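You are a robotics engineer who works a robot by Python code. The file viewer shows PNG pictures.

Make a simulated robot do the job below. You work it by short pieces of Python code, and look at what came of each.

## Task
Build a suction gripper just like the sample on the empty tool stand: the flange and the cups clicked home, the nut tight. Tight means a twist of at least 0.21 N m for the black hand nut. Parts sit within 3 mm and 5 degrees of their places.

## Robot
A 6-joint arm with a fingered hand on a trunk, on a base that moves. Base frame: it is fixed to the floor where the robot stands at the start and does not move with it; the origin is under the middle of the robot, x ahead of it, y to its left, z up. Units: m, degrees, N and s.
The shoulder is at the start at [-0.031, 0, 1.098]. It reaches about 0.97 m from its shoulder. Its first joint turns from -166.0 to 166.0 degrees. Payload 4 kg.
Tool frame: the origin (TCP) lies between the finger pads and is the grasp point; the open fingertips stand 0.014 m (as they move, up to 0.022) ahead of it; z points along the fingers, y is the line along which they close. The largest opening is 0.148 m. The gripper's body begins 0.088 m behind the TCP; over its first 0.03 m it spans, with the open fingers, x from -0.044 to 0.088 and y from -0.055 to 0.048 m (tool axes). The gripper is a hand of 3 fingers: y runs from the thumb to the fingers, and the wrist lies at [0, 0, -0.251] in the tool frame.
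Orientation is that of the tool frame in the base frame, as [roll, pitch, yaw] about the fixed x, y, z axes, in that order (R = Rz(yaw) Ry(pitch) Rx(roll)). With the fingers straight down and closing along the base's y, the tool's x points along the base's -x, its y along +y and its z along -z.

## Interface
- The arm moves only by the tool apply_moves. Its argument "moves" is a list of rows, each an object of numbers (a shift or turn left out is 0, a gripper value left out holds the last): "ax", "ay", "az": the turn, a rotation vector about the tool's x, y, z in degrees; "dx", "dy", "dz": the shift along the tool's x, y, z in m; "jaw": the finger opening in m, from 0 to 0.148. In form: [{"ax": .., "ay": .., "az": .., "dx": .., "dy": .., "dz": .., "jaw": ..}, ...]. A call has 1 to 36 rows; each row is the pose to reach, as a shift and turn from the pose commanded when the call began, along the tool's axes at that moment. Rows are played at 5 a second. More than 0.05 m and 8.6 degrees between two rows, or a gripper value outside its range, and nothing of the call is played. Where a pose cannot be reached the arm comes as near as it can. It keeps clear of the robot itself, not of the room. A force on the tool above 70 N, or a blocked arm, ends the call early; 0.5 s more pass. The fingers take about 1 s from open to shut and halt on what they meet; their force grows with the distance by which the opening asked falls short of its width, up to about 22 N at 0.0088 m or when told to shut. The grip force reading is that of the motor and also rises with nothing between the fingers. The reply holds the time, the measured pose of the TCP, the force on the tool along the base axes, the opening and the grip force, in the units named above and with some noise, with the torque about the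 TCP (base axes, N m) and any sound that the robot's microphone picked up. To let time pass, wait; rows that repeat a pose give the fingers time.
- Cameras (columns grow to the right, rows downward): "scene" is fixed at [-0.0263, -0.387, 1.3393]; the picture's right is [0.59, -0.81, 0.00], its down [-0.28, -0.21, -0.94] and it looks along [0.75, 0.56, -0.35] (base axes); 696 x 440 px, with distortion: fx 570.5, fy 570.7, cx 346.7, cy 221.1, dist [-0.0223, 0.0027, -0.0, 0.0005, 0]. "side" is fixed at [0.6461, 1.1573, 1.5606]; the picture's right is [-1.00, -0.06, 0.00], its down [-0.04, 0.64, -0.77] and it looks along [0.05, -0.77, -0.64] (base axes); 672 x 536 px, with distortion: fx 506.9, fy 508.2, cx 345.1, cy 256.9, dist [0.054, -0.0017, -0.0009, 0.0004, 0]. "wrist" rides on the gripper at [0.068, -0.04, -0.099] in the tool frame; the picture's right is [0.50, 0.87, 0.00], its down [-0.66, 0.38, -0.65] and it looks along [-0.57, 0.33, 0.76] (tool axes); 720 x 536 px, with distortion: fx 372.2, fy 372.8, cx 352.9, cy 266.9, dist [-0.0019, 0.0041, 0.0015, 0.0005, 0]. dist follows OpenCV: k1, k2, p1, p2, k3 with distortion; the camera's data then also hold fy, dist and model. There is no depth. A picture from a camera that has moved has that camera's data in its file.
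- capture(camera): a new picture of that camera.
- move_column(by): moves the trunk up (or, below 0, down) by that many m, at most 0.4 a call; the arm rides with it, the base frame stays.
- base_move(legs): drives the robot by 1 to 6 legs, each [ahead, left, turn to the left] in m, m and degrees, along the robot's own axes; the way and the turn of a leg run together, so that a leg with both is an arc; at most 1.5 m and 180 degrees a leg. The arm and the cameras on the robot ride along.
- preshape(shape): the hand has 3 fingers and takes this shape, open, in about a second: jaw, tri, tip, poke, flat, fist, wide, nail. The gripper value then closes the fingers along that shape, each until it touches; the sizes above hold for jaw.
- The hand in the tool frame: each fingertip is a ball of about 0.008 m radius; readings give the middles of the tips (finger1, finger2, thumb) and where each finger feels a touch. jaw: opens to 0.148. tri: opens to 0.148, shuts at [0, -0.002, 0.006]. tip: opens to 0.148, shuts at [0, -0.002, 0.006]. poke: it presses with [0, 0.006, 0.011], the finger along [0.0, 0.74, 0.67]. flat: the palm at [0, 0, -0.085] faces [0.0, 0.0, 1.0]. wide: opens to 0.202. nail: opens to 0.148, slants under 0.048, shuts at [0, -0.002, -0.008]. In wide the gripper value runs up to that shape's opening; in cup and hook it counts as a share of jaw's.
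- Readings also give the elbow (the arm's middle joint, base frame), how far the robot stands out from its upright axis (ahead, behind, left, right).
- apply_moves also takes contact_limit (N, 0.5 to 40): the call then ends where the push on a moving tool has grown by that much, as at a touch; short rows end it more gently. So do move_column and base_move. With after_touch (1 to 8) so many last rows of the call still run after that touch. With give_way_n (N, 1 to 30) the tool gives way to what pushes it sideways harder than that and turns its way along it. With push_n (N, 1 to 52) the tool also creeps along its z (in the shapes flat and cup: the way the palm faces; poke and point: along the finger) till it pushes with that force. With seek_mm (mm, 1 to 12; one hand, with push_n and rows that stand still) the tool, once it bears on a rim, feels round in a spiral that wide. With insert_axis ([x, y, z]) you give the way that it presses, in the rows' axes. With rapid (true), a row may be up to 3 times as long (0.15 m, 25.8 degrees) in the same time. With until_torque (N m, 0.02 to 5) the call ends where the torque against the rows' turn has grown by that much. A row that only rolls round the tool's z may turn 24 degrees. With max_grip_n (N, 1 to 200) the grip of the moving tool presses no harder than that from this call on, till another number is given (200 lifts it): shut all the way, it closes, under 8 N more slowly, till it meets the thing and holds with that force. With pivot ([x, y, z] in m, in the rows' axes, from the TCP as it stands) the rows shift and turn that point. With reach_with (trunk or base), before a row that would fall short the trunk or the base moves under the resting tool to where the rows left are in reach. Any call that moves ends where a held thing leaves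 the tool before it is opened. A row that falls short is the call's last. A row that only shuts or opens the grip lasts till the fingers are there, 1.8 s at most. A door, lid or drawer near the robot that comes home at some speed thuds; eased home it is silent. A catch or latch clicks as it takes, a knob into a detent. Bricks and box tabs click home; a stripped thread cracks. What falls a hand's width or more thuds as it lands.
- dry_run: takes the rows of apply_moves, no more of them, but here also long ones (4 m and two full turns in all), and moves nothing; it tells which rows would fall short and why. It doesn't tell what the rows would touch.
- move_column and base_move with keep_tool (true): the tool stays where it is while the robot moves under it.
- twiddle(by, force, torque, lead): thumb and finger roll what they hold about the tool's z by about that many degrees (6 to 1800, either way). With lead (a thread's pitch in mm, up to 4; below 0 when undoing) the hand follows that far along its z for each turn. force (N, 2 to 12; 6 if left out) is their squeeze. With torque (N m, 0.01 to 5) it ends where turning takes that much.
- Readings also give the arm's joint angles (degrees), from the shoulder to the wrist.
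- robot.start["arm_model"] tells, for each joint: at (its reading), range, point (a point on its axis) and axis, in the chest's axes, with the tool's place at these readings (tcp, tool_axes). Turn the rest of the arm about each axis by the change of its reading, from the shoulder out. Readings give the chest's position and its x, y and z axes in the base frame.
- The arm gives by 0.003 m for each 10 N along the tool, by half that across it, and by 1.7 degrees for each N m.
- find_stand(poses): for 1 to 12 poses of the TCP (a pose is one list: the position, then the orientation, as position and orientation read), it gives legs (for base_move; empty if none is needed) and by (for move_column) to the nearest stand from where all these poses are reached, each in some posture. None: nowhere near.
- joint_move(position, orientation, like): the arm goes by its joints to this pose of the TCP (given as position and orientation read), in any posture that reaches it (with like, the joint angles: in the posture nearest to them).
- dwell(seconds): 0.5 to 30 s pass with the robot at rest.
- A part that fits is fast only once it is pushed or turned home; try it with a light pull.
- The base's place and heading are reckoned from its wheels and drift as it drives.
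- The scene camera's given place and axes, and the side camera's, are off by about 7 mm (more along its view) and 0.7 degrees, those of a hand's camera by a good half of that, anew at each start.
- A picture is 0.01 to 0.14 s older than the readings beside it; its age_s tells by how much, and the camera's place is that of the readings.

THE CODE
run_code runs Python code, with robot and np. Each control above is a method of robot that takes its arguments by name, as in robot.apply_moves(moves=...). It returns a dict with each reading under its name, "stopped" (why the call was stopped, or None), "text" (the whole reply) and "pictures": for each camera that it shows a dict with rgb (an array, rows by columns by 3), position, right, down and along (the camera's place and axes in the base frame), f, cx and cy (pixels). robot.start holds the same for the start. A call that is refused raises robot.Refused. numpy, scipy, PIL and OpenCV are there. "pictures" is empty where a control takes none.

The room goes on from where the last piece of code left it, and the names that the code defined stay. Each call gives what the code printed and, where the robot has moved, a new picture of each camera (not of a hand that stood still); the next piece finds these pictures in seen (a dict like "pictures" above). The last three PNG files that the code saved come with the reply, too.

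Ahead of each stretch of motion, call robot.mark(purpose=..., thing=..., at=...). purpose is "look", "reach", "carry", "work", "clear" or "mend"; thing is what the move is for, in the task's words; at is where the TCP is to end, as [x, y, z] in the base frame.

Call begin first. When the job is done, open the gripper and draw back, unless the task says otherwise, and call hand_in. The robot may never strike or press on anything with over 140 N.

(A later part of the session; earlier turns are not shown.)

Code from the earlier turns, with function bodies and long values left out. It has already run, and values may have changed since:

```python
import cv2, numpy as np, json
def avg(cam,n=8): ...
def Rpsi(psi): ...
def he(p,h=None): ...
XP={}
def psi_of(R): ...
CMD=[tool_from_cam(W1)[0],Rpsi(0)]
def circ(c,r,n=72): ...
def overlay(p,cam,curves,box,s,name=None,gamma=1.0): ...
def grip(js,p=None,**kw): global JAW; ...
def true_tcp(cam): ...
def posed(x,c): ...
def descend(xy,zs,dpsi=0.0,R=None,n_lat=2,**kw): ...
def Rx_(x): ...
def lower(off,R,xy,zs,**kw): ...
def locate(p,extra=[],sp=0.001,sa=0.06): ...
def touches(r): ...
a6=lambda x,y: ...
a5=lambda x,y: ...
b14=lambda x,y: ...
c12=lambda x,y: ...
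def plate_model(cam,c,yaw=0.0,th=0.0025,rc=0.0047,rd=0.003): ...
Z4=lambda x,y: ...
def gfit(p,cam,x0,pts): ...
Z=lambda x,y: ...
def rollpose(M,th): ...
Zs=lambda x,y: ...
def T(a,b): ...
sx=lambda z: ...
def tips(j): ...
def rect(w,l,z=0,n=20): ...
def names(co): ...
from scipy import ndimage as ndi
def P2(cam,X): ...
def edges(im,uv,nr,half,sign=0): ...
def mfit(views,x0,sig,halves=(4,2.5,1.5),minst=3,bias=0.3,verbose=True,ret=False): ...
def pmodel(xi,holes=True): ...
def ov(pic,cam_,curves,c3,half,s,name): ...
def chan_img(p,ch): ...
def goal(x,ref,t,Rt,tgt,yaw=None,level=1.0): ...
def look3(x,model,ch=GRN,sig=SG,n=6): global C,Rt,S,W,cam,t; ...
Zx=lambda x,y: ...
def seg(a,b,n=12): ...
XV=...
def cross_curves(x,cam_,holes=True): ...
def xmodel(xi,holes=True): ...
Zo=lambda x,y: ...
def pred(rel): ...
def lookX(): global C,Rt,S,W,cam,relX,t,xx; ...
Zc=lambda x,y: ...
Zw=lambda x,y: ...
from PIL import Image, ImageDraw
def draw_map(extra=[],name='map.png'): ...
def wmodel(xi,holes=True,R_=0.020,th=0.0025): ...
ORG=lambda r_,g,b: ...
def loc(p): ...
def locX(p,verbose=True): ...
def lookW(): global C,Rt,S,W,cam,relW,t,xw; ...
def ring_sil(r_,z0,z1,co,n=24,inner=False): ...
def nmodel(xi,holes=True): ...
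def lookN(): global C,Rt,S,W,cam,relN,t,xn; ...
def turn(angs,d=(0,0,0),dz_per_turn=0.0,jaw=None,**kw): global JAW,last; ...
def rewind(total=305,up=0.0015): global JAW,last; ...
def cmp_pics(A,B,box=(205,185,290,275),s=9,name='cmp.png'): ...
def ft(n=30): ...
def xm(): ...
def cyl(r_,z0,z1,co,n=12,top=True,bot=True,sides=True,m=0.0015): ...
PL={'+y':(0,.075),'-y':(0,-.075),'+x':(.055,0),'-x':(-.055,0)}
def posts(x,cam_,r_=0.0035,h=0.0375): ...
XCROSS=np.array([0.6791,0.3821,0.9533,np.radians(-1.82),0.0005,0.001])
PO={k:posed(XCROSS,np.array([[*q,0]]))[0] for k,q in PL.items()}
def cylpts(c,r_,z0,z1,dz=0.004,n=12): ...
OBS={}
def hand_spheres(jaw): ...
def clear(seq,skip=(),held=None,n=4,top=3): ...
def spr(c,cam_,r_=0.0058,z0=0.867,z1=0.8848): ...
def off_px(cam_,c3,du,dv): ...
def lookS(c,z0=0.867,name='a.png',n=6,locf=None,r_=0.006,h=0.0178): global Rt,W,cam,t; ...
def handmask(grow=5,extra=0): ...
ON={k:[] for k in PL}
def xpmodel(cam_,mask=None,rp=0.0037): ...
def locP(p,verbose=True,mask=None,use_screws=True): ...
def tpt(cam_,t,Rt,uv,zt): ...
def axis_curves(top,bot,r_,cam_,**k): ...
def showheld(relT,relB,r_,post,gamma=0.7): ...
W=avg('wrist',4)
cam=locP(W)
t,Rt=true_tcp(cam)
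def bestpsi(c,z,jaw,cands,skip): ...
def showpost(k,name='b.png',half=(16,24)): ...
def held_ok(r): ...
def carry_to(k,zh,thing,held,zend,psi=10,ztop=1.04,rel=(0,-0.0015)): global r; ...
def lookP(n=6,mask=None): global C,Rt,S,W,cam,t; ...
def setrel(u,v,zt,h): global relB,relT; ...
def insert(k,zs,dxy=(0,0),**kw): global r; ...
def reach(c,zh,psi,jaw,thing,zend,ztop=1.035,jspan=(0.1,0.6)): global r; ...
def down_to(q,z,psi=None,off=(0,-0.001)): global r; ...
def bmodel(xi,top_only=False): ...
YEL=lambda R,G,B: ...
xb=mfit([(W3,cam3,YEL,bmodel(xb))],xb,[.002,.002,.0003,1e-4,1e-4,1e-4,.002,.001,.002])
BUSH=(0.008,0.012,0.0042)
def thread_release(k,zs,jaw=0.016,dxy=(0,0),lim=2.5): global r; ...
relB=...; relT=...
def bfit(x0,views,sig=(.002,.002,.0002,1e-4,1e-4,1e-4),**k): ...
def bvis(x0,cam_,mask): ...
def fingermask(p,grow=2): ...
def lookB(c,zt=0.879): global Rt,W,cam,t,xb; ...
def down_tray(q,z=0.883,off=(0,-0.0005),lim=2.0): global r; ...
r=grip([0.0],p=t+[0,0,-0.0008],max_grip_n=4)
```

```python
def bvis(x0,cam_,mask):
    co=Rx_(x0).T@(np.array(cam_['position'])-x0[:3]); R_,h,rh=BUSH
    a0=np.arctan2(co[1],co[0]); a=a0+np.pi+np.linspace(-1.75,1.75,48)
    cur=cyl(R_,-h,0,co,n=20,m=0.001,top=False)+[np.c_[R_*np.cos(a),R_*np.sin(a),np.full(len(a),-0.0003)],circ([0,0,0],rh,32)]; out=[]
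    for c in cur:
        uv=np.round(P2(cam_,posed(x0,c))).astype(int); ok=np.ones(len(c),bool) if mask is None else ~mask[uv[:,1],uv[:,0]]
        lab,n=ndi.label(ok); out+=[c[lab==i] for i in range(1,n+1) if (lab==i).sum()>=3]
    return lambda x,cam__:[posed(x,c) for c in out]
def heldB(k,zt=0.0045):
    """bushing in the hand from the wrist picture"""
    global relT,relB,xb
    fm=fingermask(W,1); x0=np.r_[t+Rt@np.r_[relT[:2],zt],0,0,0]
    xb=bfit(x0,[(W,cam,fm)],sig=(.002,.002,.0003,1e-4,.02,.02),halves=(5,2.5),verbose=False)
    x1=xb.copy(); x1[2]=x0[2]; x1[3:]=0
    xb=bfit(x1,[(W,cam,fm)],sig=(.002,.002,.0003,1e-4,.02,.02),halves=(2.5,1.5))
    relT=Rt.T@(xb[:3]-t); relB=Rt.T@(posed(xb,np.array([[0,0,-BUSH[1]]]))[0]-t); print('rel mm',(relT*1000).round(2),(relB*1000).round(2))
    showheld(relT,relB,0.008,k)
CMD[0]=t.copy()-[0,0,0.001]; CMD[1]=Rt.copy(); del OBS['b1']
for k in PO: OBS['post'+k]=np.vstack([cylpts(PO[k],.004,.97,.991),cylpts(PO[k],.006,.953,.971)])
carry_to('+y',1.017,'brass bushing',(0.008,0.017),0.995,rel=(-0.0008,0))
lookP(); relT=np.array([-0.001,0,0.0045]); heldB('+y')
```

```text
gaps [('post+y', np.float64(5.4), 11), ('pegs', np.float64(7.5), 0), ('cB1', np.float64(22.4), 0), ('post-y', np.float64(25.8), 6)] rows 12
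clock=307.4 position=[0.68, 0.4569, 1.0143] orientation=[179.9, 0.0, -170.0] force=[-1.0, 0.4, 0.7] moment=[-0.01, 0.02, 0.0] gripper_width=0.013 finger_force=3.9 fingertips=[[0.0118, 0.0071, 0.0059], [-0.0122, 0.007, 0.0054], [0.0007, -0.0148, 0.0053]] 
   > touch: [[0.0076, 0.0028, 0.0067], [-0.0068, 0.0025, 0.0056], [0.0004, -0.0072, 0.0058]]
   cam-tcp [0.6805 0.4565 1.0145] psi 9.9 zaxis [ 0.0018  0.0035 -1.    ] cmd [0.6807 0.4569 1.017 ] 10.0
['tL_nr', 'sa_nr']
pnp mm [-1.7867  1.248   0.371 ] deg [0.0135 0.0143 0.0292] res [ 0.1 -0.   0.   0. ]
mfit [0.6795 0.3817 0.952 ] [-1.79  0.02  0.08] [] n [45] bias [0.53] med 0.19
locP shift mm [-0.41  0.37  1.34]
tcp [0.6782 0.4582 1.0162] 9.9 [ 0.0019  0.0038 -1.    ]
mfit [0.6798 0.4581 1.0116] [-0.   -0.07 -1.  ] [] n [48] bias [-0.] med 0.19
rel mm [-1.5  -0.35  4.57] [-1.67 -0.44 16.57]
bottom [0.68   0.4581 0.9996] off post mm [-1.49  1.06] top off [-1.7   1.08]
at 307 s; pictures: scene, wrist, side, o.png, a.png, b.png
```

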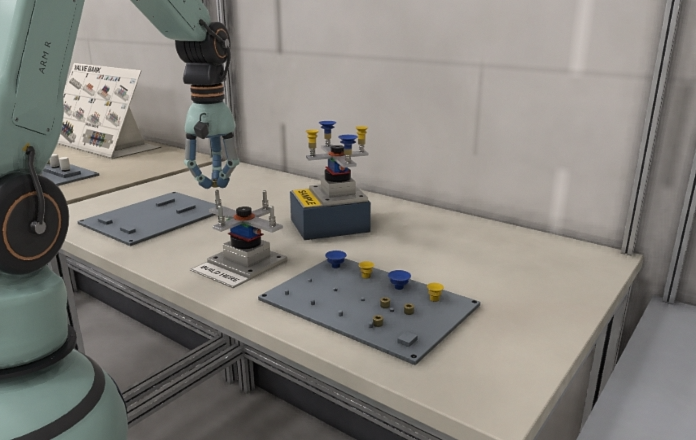

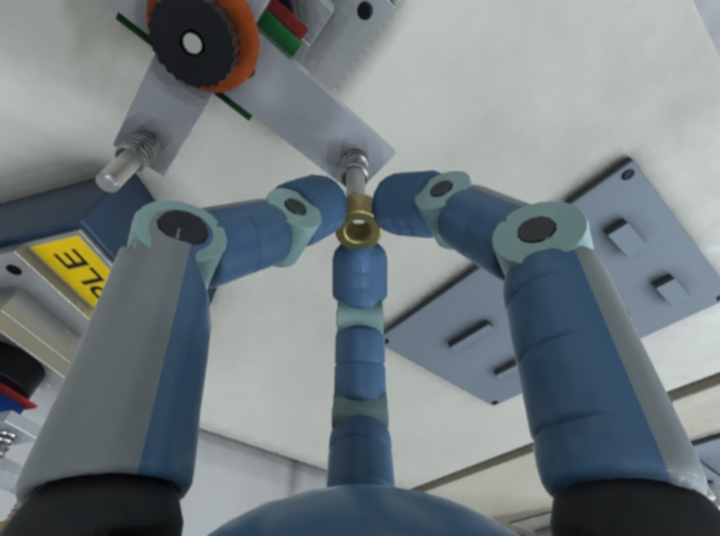

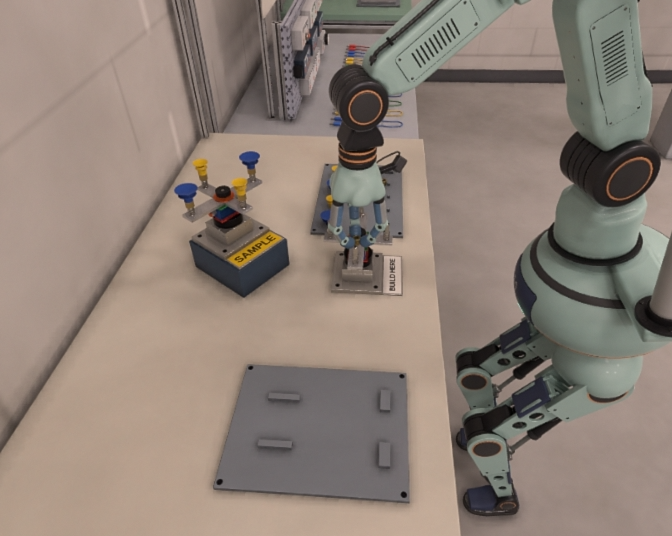

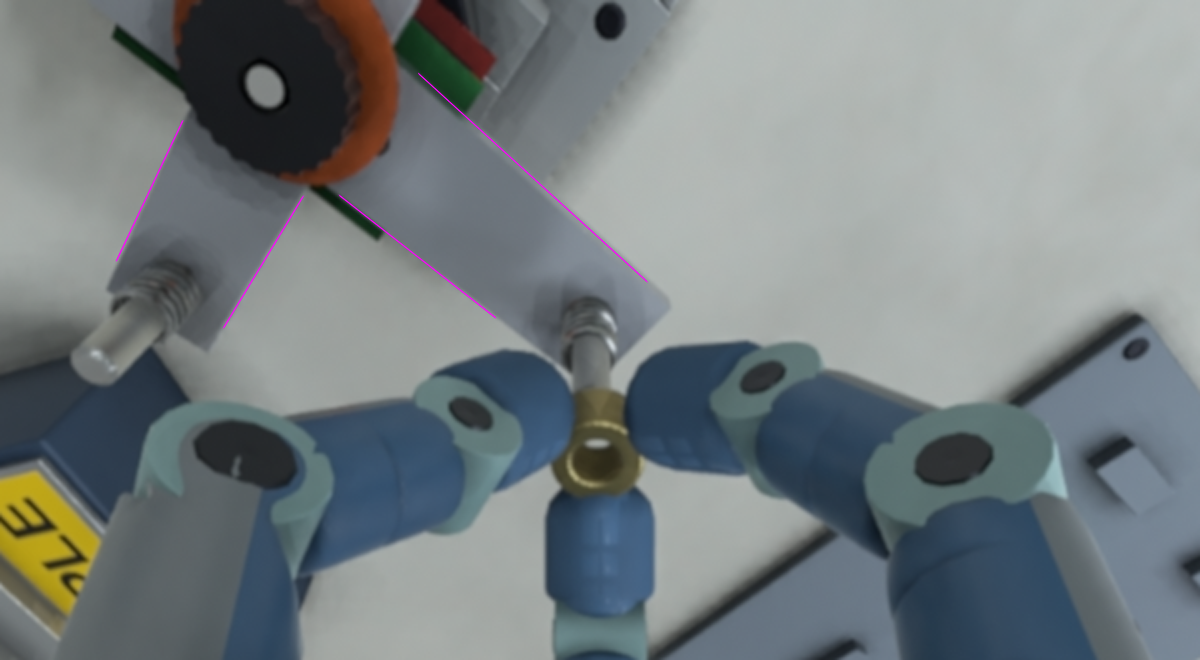

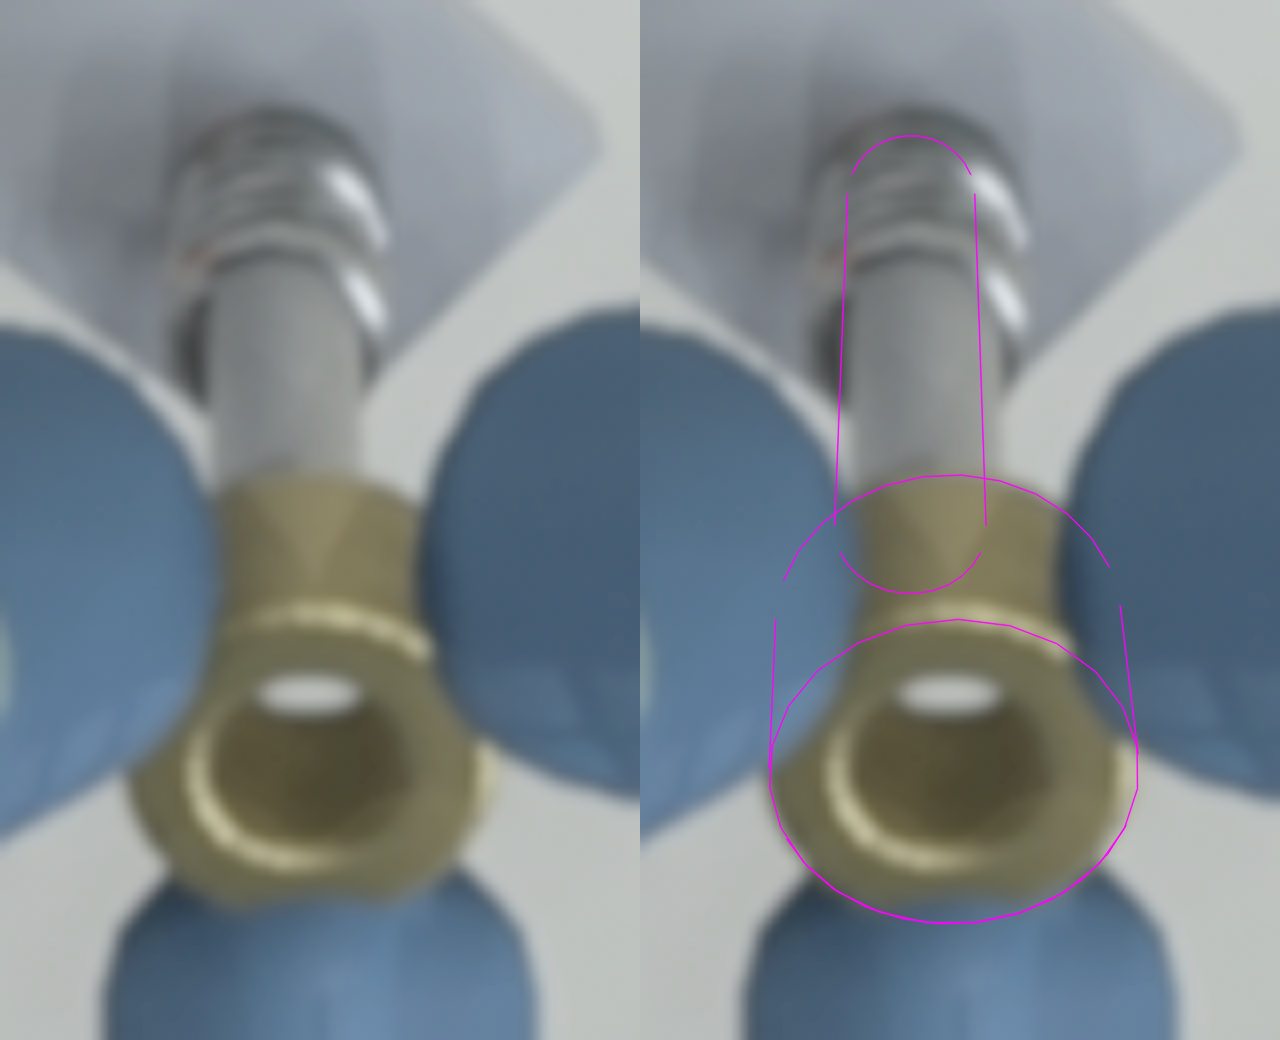

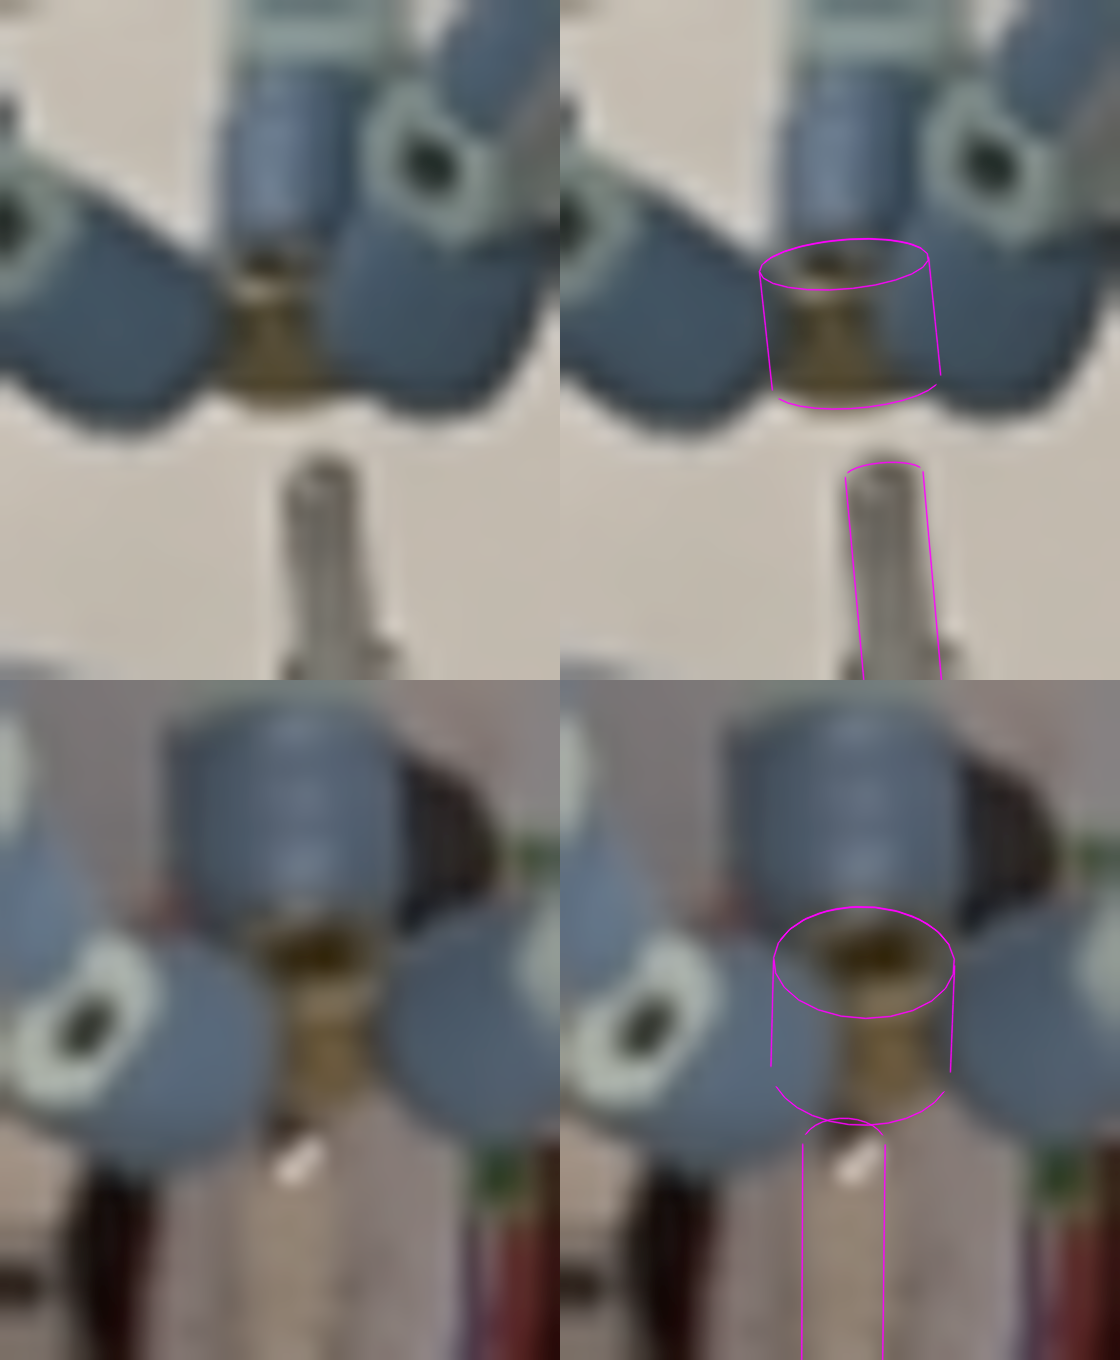

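```python
def handmask2(p,held_r=26):
    m=fingermask(p,3).astype(np.uint8)
    s=np.zeros_like(m)
    for poly in ([(0,536),(10,490),(116,245),(125,200),(175,194),(225,205),(255,185),(300,182),(325,225),(300,272),(222,290),(190,490),(190,536)],
                 [(412,185),(430,168),(470,168),(485,195),(540,196),(592,205),(600,250),(705,490),(720,536),(560,536),(545,480),(495,290),(430,245)],
                 [(328,240),(392,240),(396,480),(500,520),(500,536),(210,536),(325,480)]):
        cv2.fillPoly(s,[np.array(poly,np.int32)],1)
    s=cv2.dilate(s,np.ones((5,5),np.uint8)); cv2.circle(s,(360,218),held_r,1,-1)
    return (m|s)>0
def xpmodel(cam_,mask,rp=0.00375):
    cv_=[]
    co=Rx_(XCROSS).T@(np.array(cam_['position'])-XCROSS[:3])
    for a,b in zip(XV,np.roll(XV,-1,0)):
        nr=np.array([b[1]-a[1],a[0]-b[0]]); z=-0.006 if nr@(co[:2]-a)>0 else 0
        cv_.append(seg([*a,z],[*b,z],int(np.linalg.norm(b-a)/0.002)))
    occ=mask.copy().astype(np.uint8)
    def fill(pts,o):
        w=posed(XCROSS,pts)
        if ((w-cam_['position'])@cam_['along']).min()<0.02: return
        cv2.fillConvexPoly(o,cv2.convexHull(np.round(np.clip(P2(cam_,w),-3000,3000)).astype(np.int32)),1)
    for k,q in PL.items():
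        if 'cup' in ON[k]: fill(cylpts(q,.0215 if 'y' in k else .0155,.042,.057,n=24),occ); fill(cylpts(q,.0095,.017,.045),occ)
    occ0=occ.copy()
    fill(cylpts([0,0],.0215,0,.003,n=24),occ); fill(cylpts([0,0],.0155,0,.017,n=24),occ)
    for k,q in PL.items():
        fill(cylpts(q,.005,0,.039),occ); fill(cylpts(q,.0072,0,.018),occ)
        if 'bush' in ON[k]: fill(cylpts(q,.009,0.017,.030),occ)
    pc=[]
    for k,q in PL.items():
        b=np.array([*q,0.])
        if 'cup' in ON[k]: continue
        if 'bush' in ON[k]: pc+=[c+b for c in cyl(.008,0.017,.029,co-b,n=10,top=False,m=0.001)]
        else: pc+=[c+b for c in cyl(rp,0.023,.036,co-b,n=14,top=False,bot=False,m=0.0005)]
    out=[]
    for curves,oc in((cv_,occ),(pc,occ0)):
        for c in curves:
            w=posed(XCROSS,c); uv=np.round(P2(cam_,w)).astype(int)
            ok=(uv[:,0]>6)&(uv[:,0]<713)&(uv[:,1]>6)&(uv[:,1]<529)&((w-cam_['position'])@cam_['along']>0.03)
            ok[ok]=oc[uv[ok,1],uv[ok,0]]==0
            lab,n=ndi.label(ok)
            out+=[c[lab==i] for i in range(1,n+1) if (lab==i).sum()>=3]
    return out
def locP(p,verbose=True,mask=None,use_screws=True):
    c=loc(p) if use_screws else he(p); mask=handmask2(p) if mask is None else mask
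    cur=xpmodel(c,mask); mod=lambda x,cam_:[posed(x,q) for q in cur]
    x=mfit([(p,c,None,mod)],XCROSS,[.0015,.0015,.0005,.002,.002,.002],halves=(5,2.5,1.5),verbose=verbose,minst=2,bias=0.15)
    dR=Rx_(XCROSS)@Rx_(x).T
    c=dict(c); c['position']=XCROSS[:3]+dR@(np.array(c['position'])-x[:3])
    for k in ('right','down','along'): c[k]=dR@np.array(c[k])
    if verbose: print('locP shift mm',((XCROSS[:3]-x[:3])*1000).round(2))
    c['cur']=[posed(XCROSS,q) for q in cur]
    return c
cam=locP(W); t,Rt=true_tcp(cam); print(t); overlay(W,cam,cam['cur'],(80,0,440,270),4,'o.png'); heldB('+y')
```

```text
['tL_nr', 'sa_nr']
pnp mm [-1.7867  1.248   0.371 ] deg [0.0135 0.0143 0.0292] res [ 0.1 -0.   0.   0. ]
mfit [0.6791 0.382  0.9533] [-1.5  -0.01  0.07] [] n [122] bias [0.14] med 0.22
locP shift mm [0.02 0.07 0.01]
[0.6791 0.4579 1.0149]
mfit [0.6806 0.4578 1.0103] [-0.   -0.08 -1.  ] [] n [48] bias [-0.] med 0.19
rel mm [-1.5  -0.35  4.57] [-1.68 -0.45 16.57]
bottom [0.6808 0.4578 0.9983] off post mm [-0.64  0.72] top off [-0.85  0.74]
at 307 s; pictures: o.png, a.png, b.png
```

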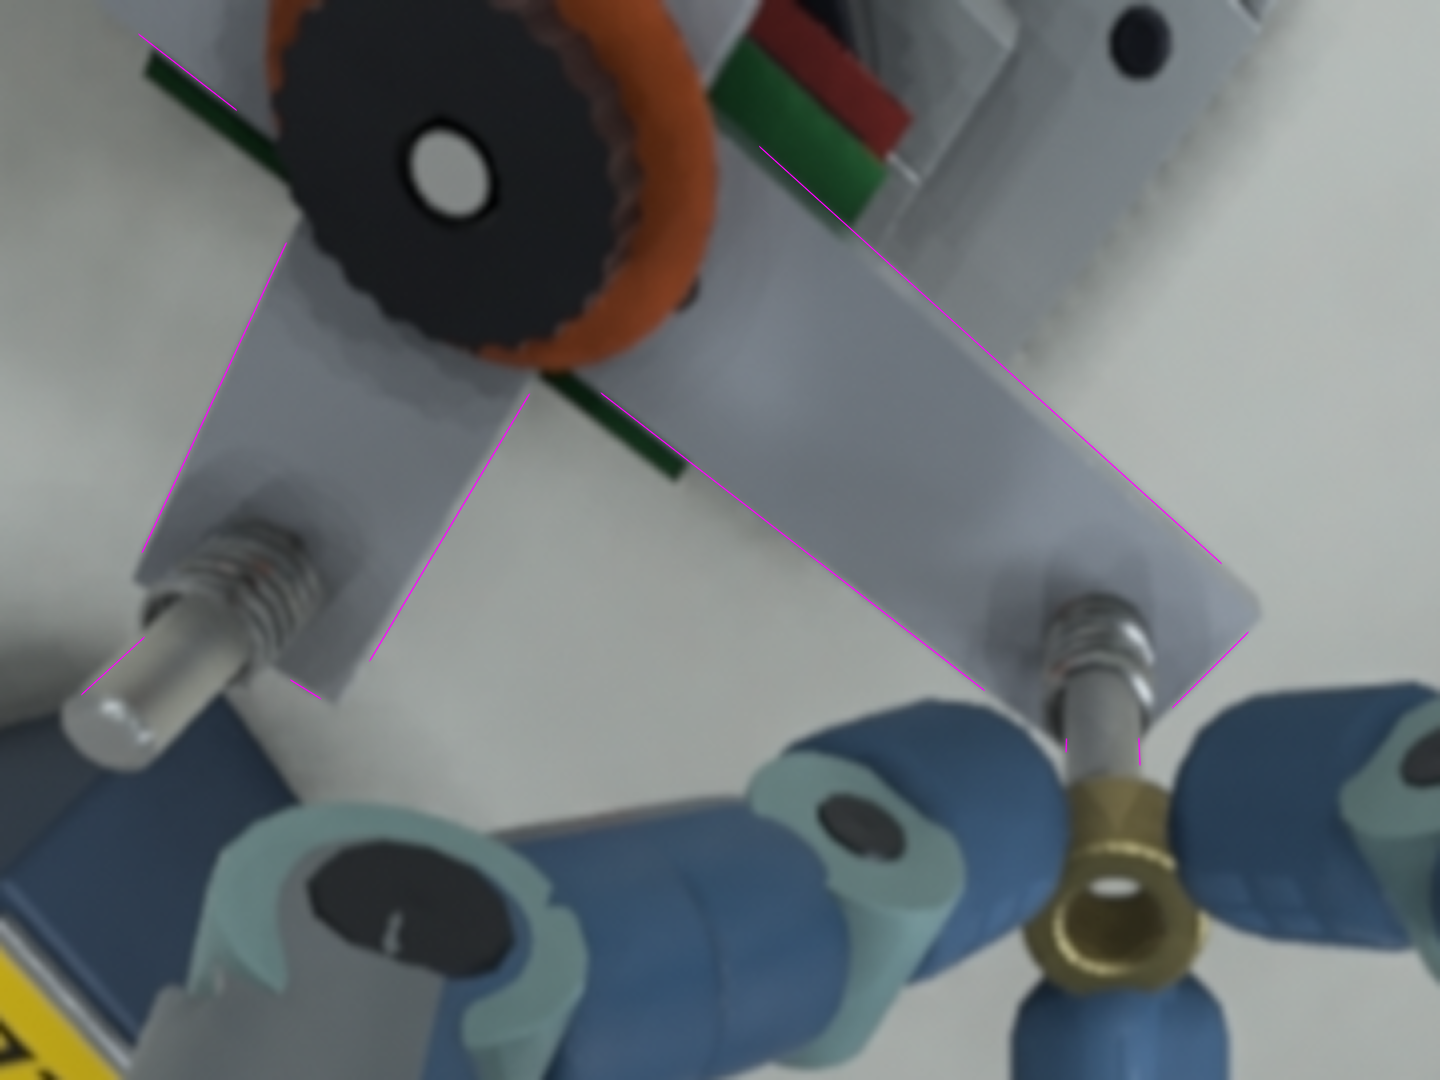

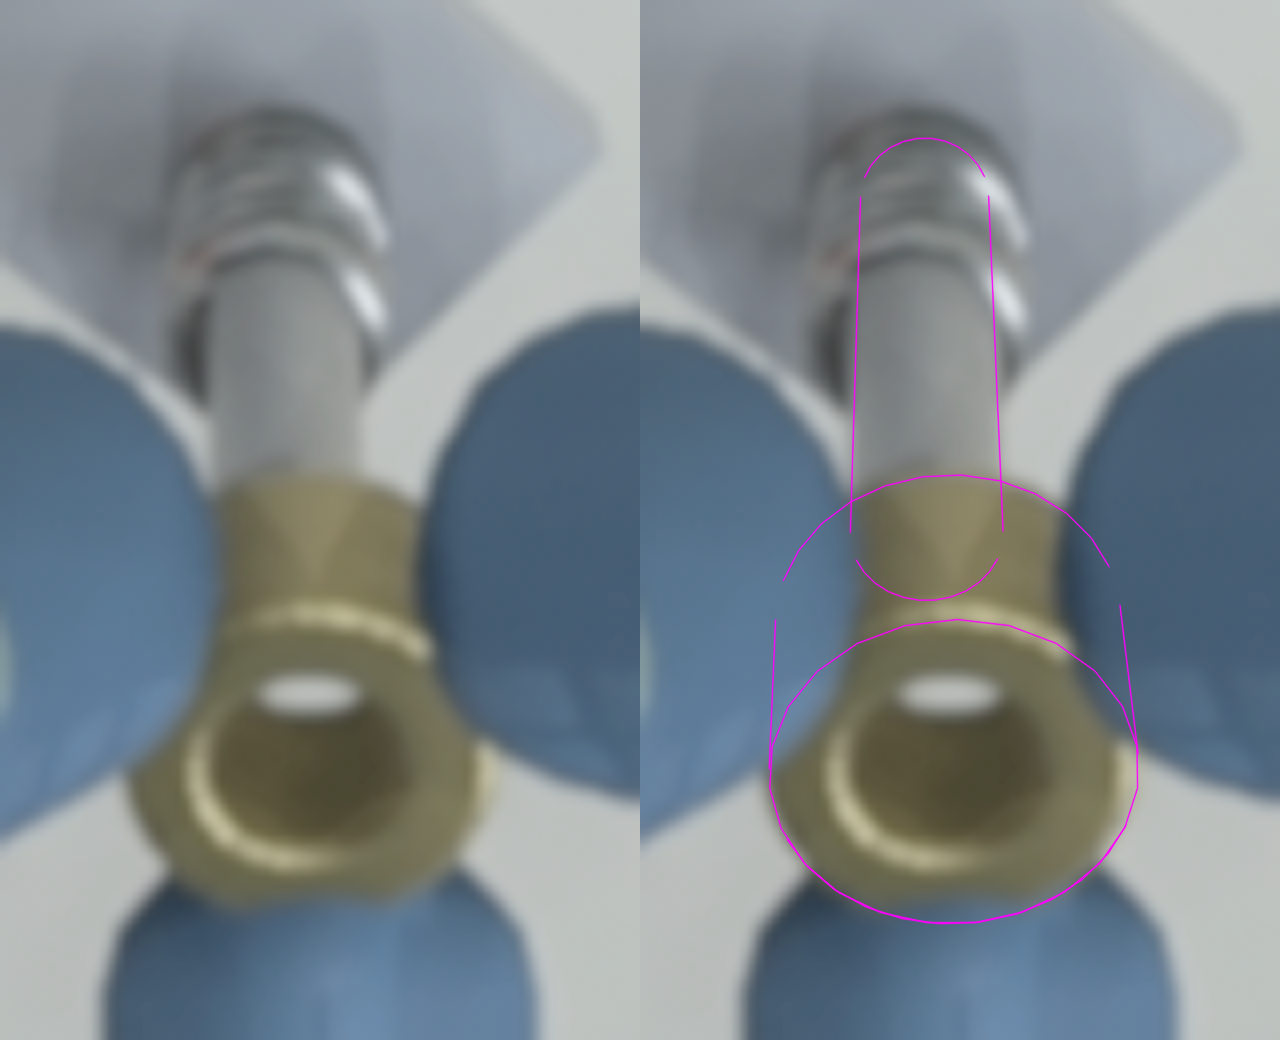

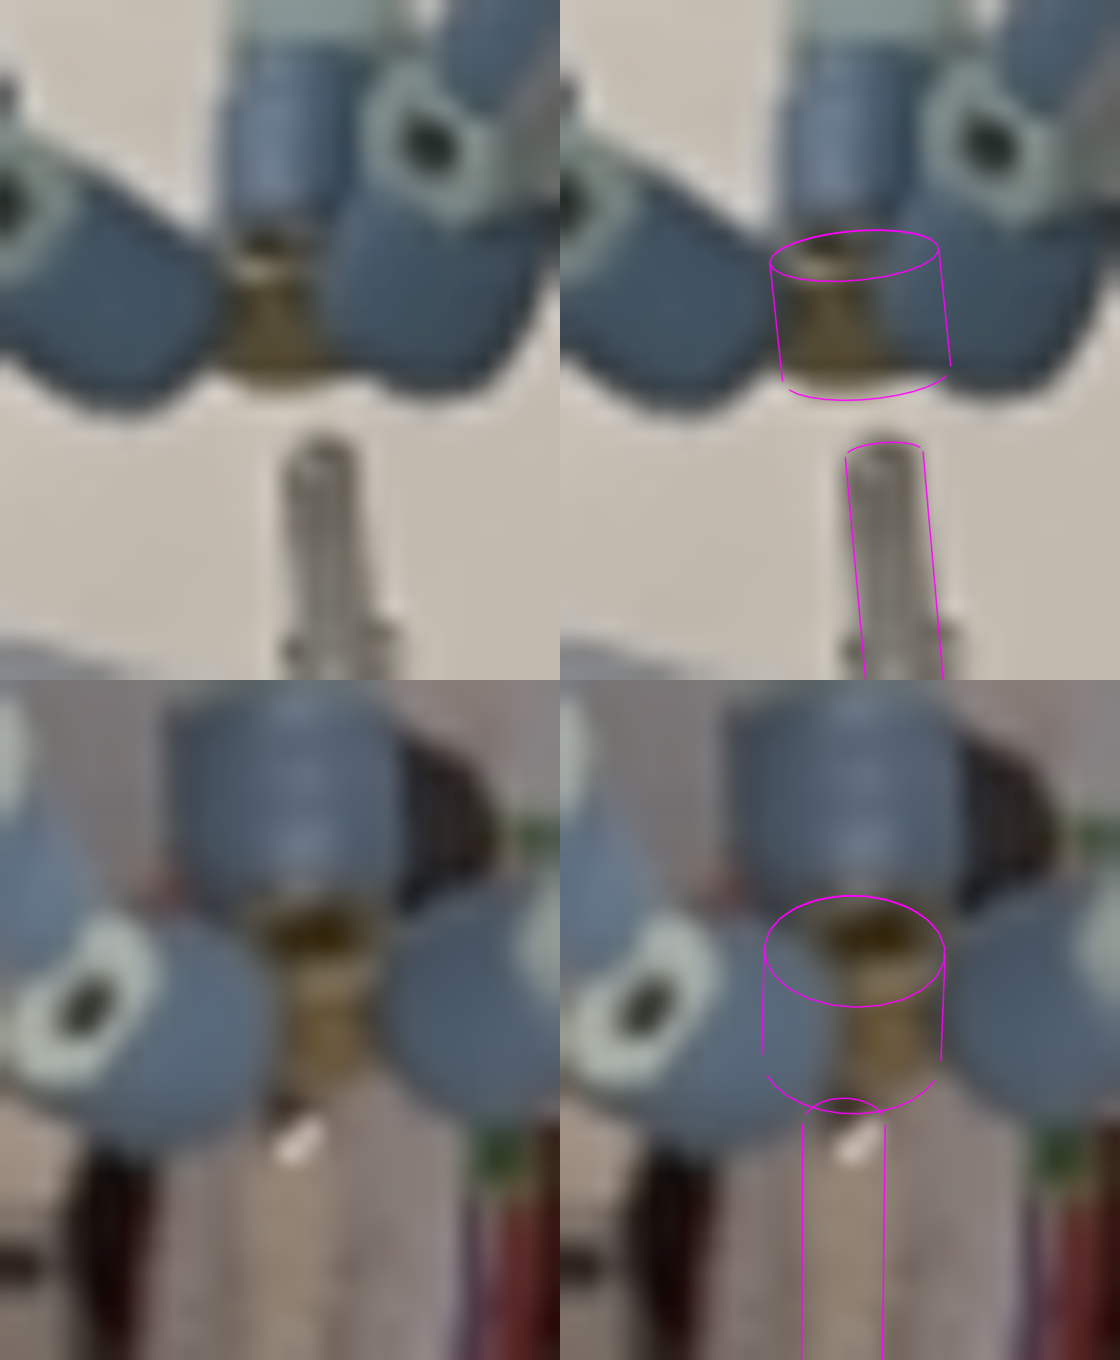

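```python
heldB('+y',0.0033)
insert('+y',[1.0125,1.0105,1.0095],dxy=(-0.0005,0.0002))
lookP(); heldB('+y',0.0033)
```

```text
mfit [0.68   0.4573 1.0115] [-0.    0.09 -0.94] [] n [44] bias [-0.24] med 0.18
rel mm [-0.82 -0.76  3.44] [-0.99 -0.82 15.43]
bottom [0.6802 0.4573 0.9995] off post mm [-1.26  0.23] top off [-1.45  0.22]
shift mm [0.78 0.03]
clock=308.3 position=[0.6804, 0.4573, 1.0099] orientation=[179.9, 0.0, -170.0] force=[0.3, -0.5, 0.9] moment=[0.01, 0.0, -0.01] gripper_width=0.013 finger_force=3.7 fingertips=[[0.0118, 0.0071, 0.0059], [-0.0122, 0.007, 0.0054], [0.0007, -0.0148, 0.0053]] 
   > touch: [[0.0086, 0.0028, 0.0064], [-0.0066, 0.0039, 0.0056], [-0.0002, -0.0079, 0.0051]]
   cam-tcp [0.6814 0.4579 1.0098] psi 9.89 zaxis [ 0.0003  0.0031 -1.    ] cmd [0.6799 0.4579 1.0095] 9.6
['tL_nr']
pnp mm [-1.8523  0.1191  0.2295] deg [0.0051 0.0142 0.013 ] res [ 0.1 -0. ]
mfit [0.679  0.382  0.9534] [-1.65  0.09  0.07] [] n [120] bias [0.32] med 0.22
locP shift mm [ 0.09  0.1  -0.12]
tcp [0.6798 0.4582 1.0098] 9.7 [ 0.0002  0.0022 -1.    ]
mfit [0.6808 0.4576 1.0064] [-0.   0.4 -1.1] [] n [46] bias [-0.25] med 0.23
rel mm [-0.79 -0.79  3.44] [-1.03 -0.77 15.43]
bottom [0.681  0.4576 0.9944] off post mm [-0.49  0.58] top off [-0.72  0.5 ]
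at 308 s; pictures: scene, wrist, side, o.png, a.png, b.png
```

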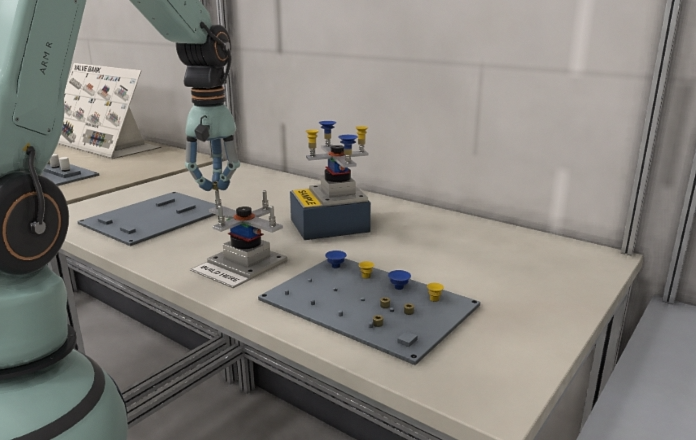

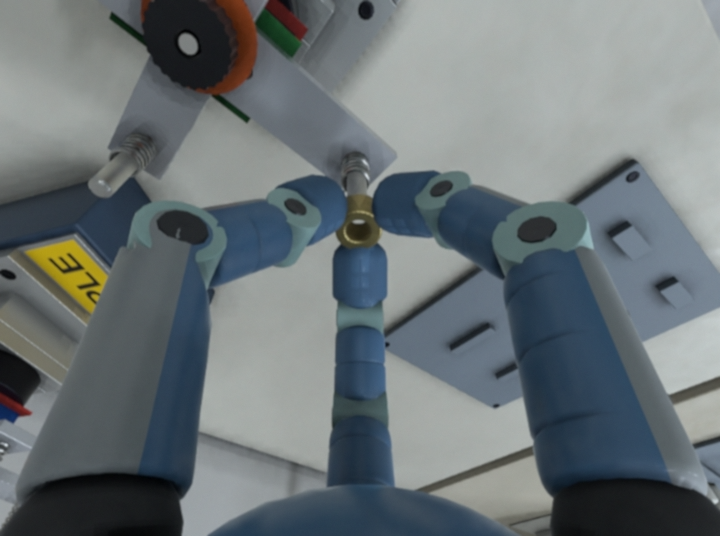

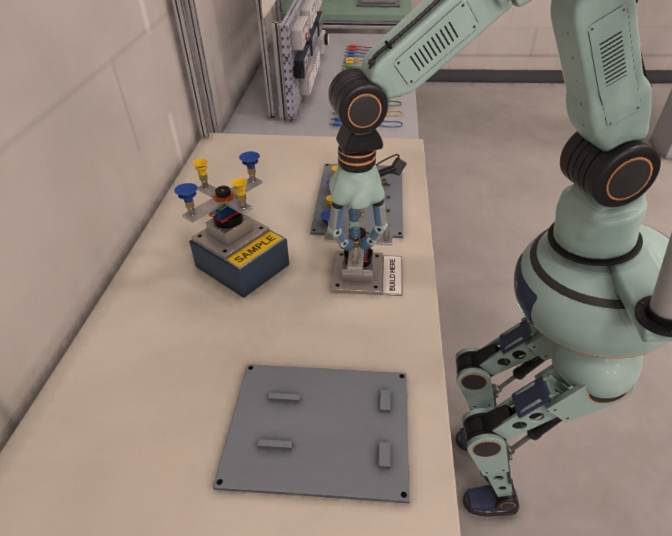

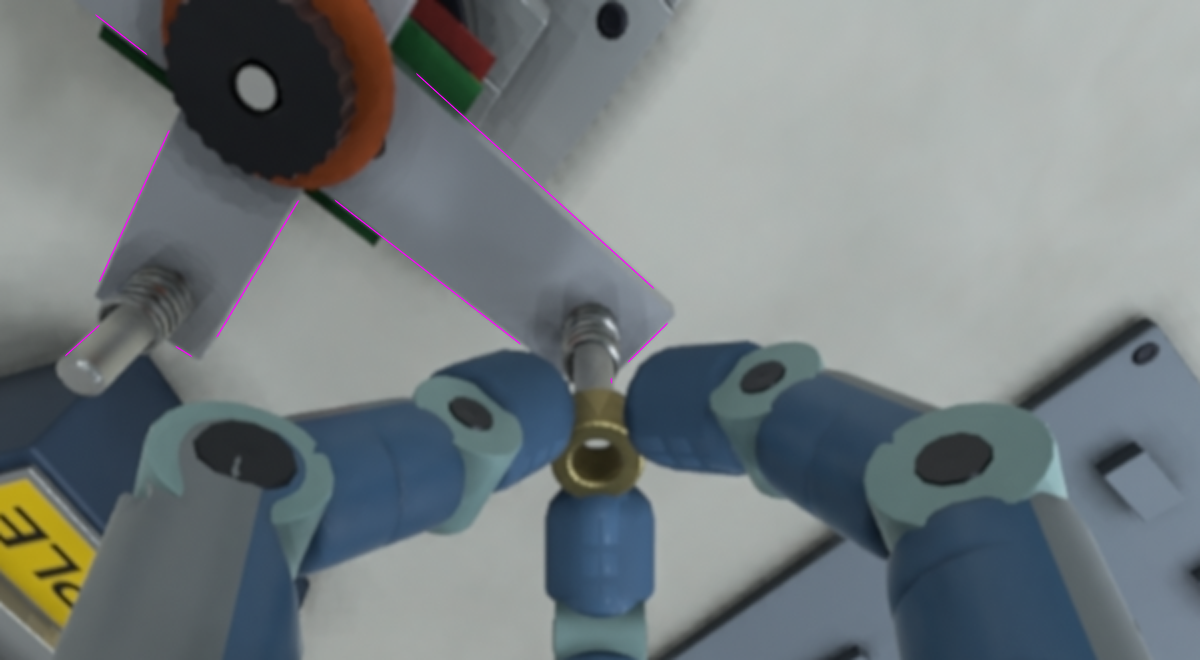

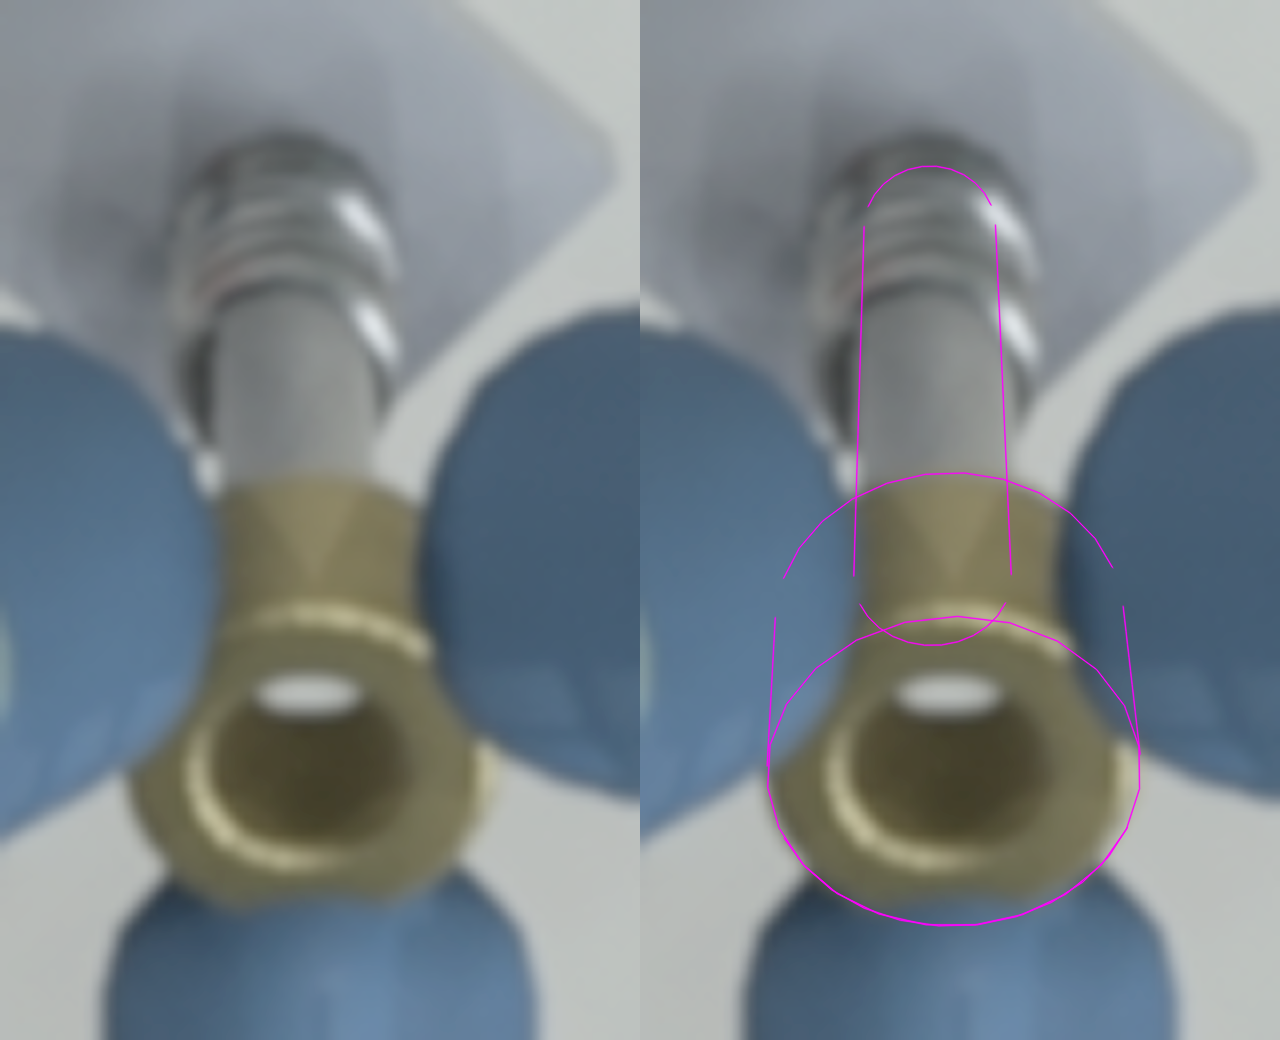

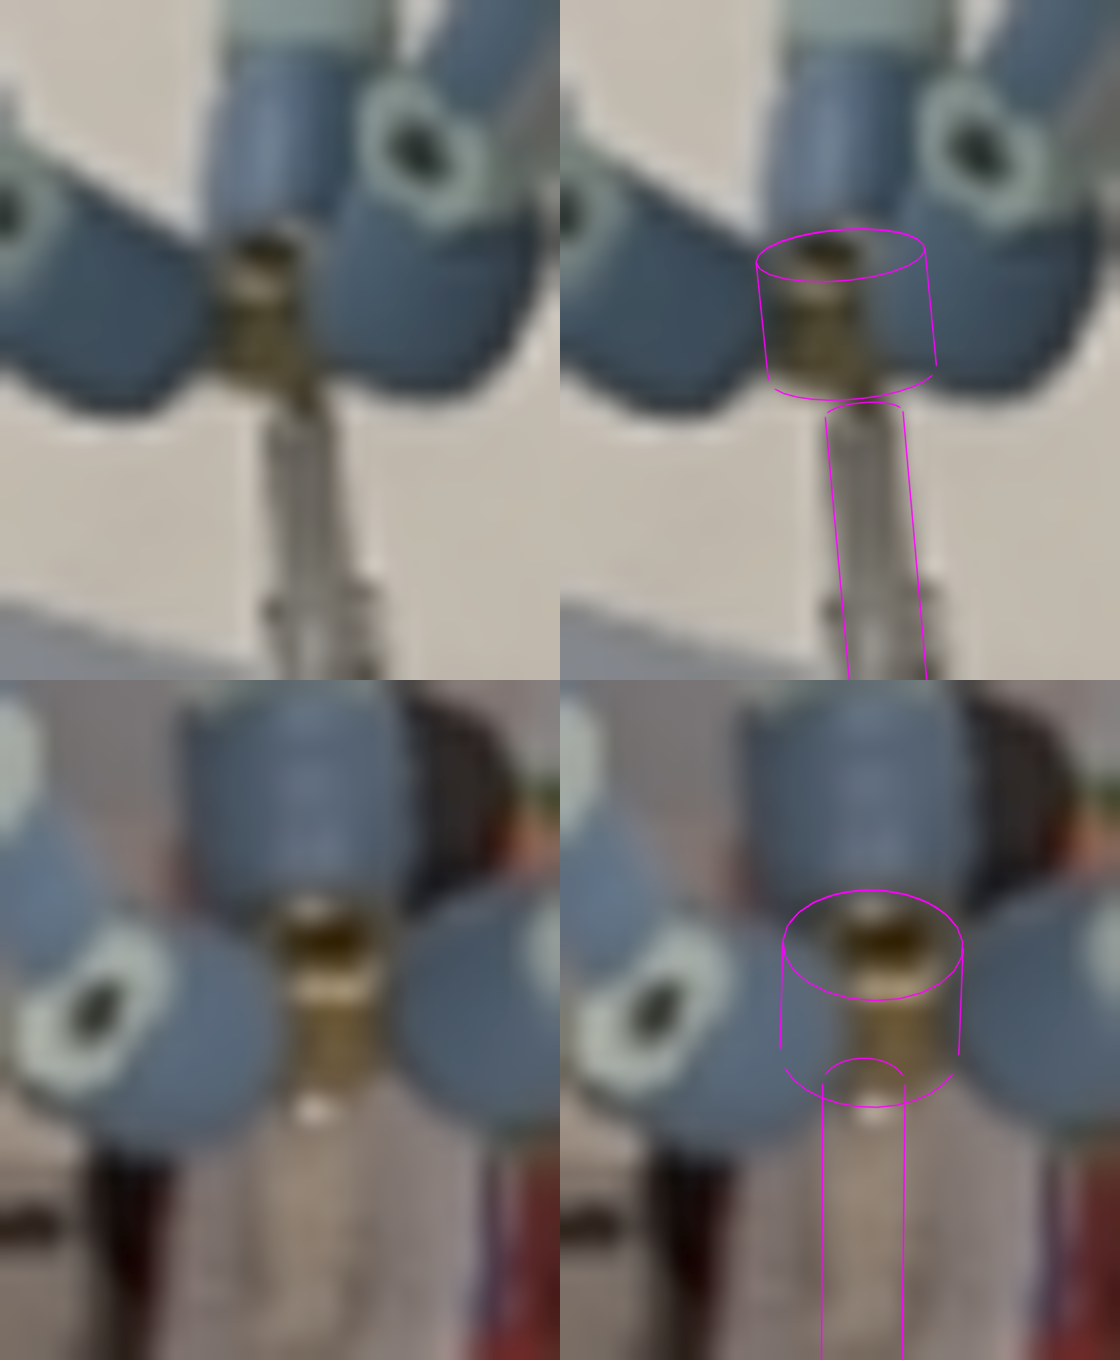

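```python
insert('+y',[1.008,1.0065,1.005,1.0035,1.001,0.997,0.993,0.9895,0.988],dxy=(0.0002,0),contact_limit=3)
lookP(); heldB('+y',0.0033)
```

```text
shift mm [ 0.69 -0.55]
clock=310.6 position=[0.6799, 0.4572, 0.9892] orientation=[-179.6, 0.0, -170.0] force=[-0.4, 0.7, -0.2] moment=[0.02, -0.01, -0.03] gripper_width=0.0124 finger_force=3.4 fingertips=[[0.011, 0.0066, 0.0053], [-0.0109, 0.006, 0.0054], [0.0007, -0.013, 0.0055]] 
   > touch: [[0.0069, 0.0028, 0.0051], [-0.0081, 0.0036, 0.0048], [0.0, -0.0077, 0.0051]]
   cam-tcp [0.6799 0.4571 0.9889] psi 9.93 zaxis [-0.0016 -0.0081 -1.    ] cmd [0.6805 0.4576 0.988 ] 9.73
['st_nl', 'tL_nr', 'tL_fr']
pnp mm [-0.1769  0.5729 -0.0902] deg [0.0076 0.0099 0.0087] res [-0.  -0.1 -0.   0.2  0.3 -0.1]
mfit [0.6793 0.3817 0.9527] [-1.59  0.13  0.09] [] n [104] bias [0.36] med 0.26
locP shift mm [-0.17  0.43  0.62]
tcp [0.6798 0.4582 0.9893] 9.7 [-0.0013 -0.0097 -1.    ]
mfit [0.6814 0.4575 0.986 ] [-0.   -0.22 -0.16] [] n [35] bias [-0.21] med 0.16
rel mm [-1.46 -0.98  3.33] [-1.52 -0.92 15.33]
bottom [0.6815 0.4574 0.974 ] off post mm [-0.03  0.36] top off [-0.06  0.4 ]
at 311 s; pictures: scene, wrist, side, o.png, a.png, b.png
```

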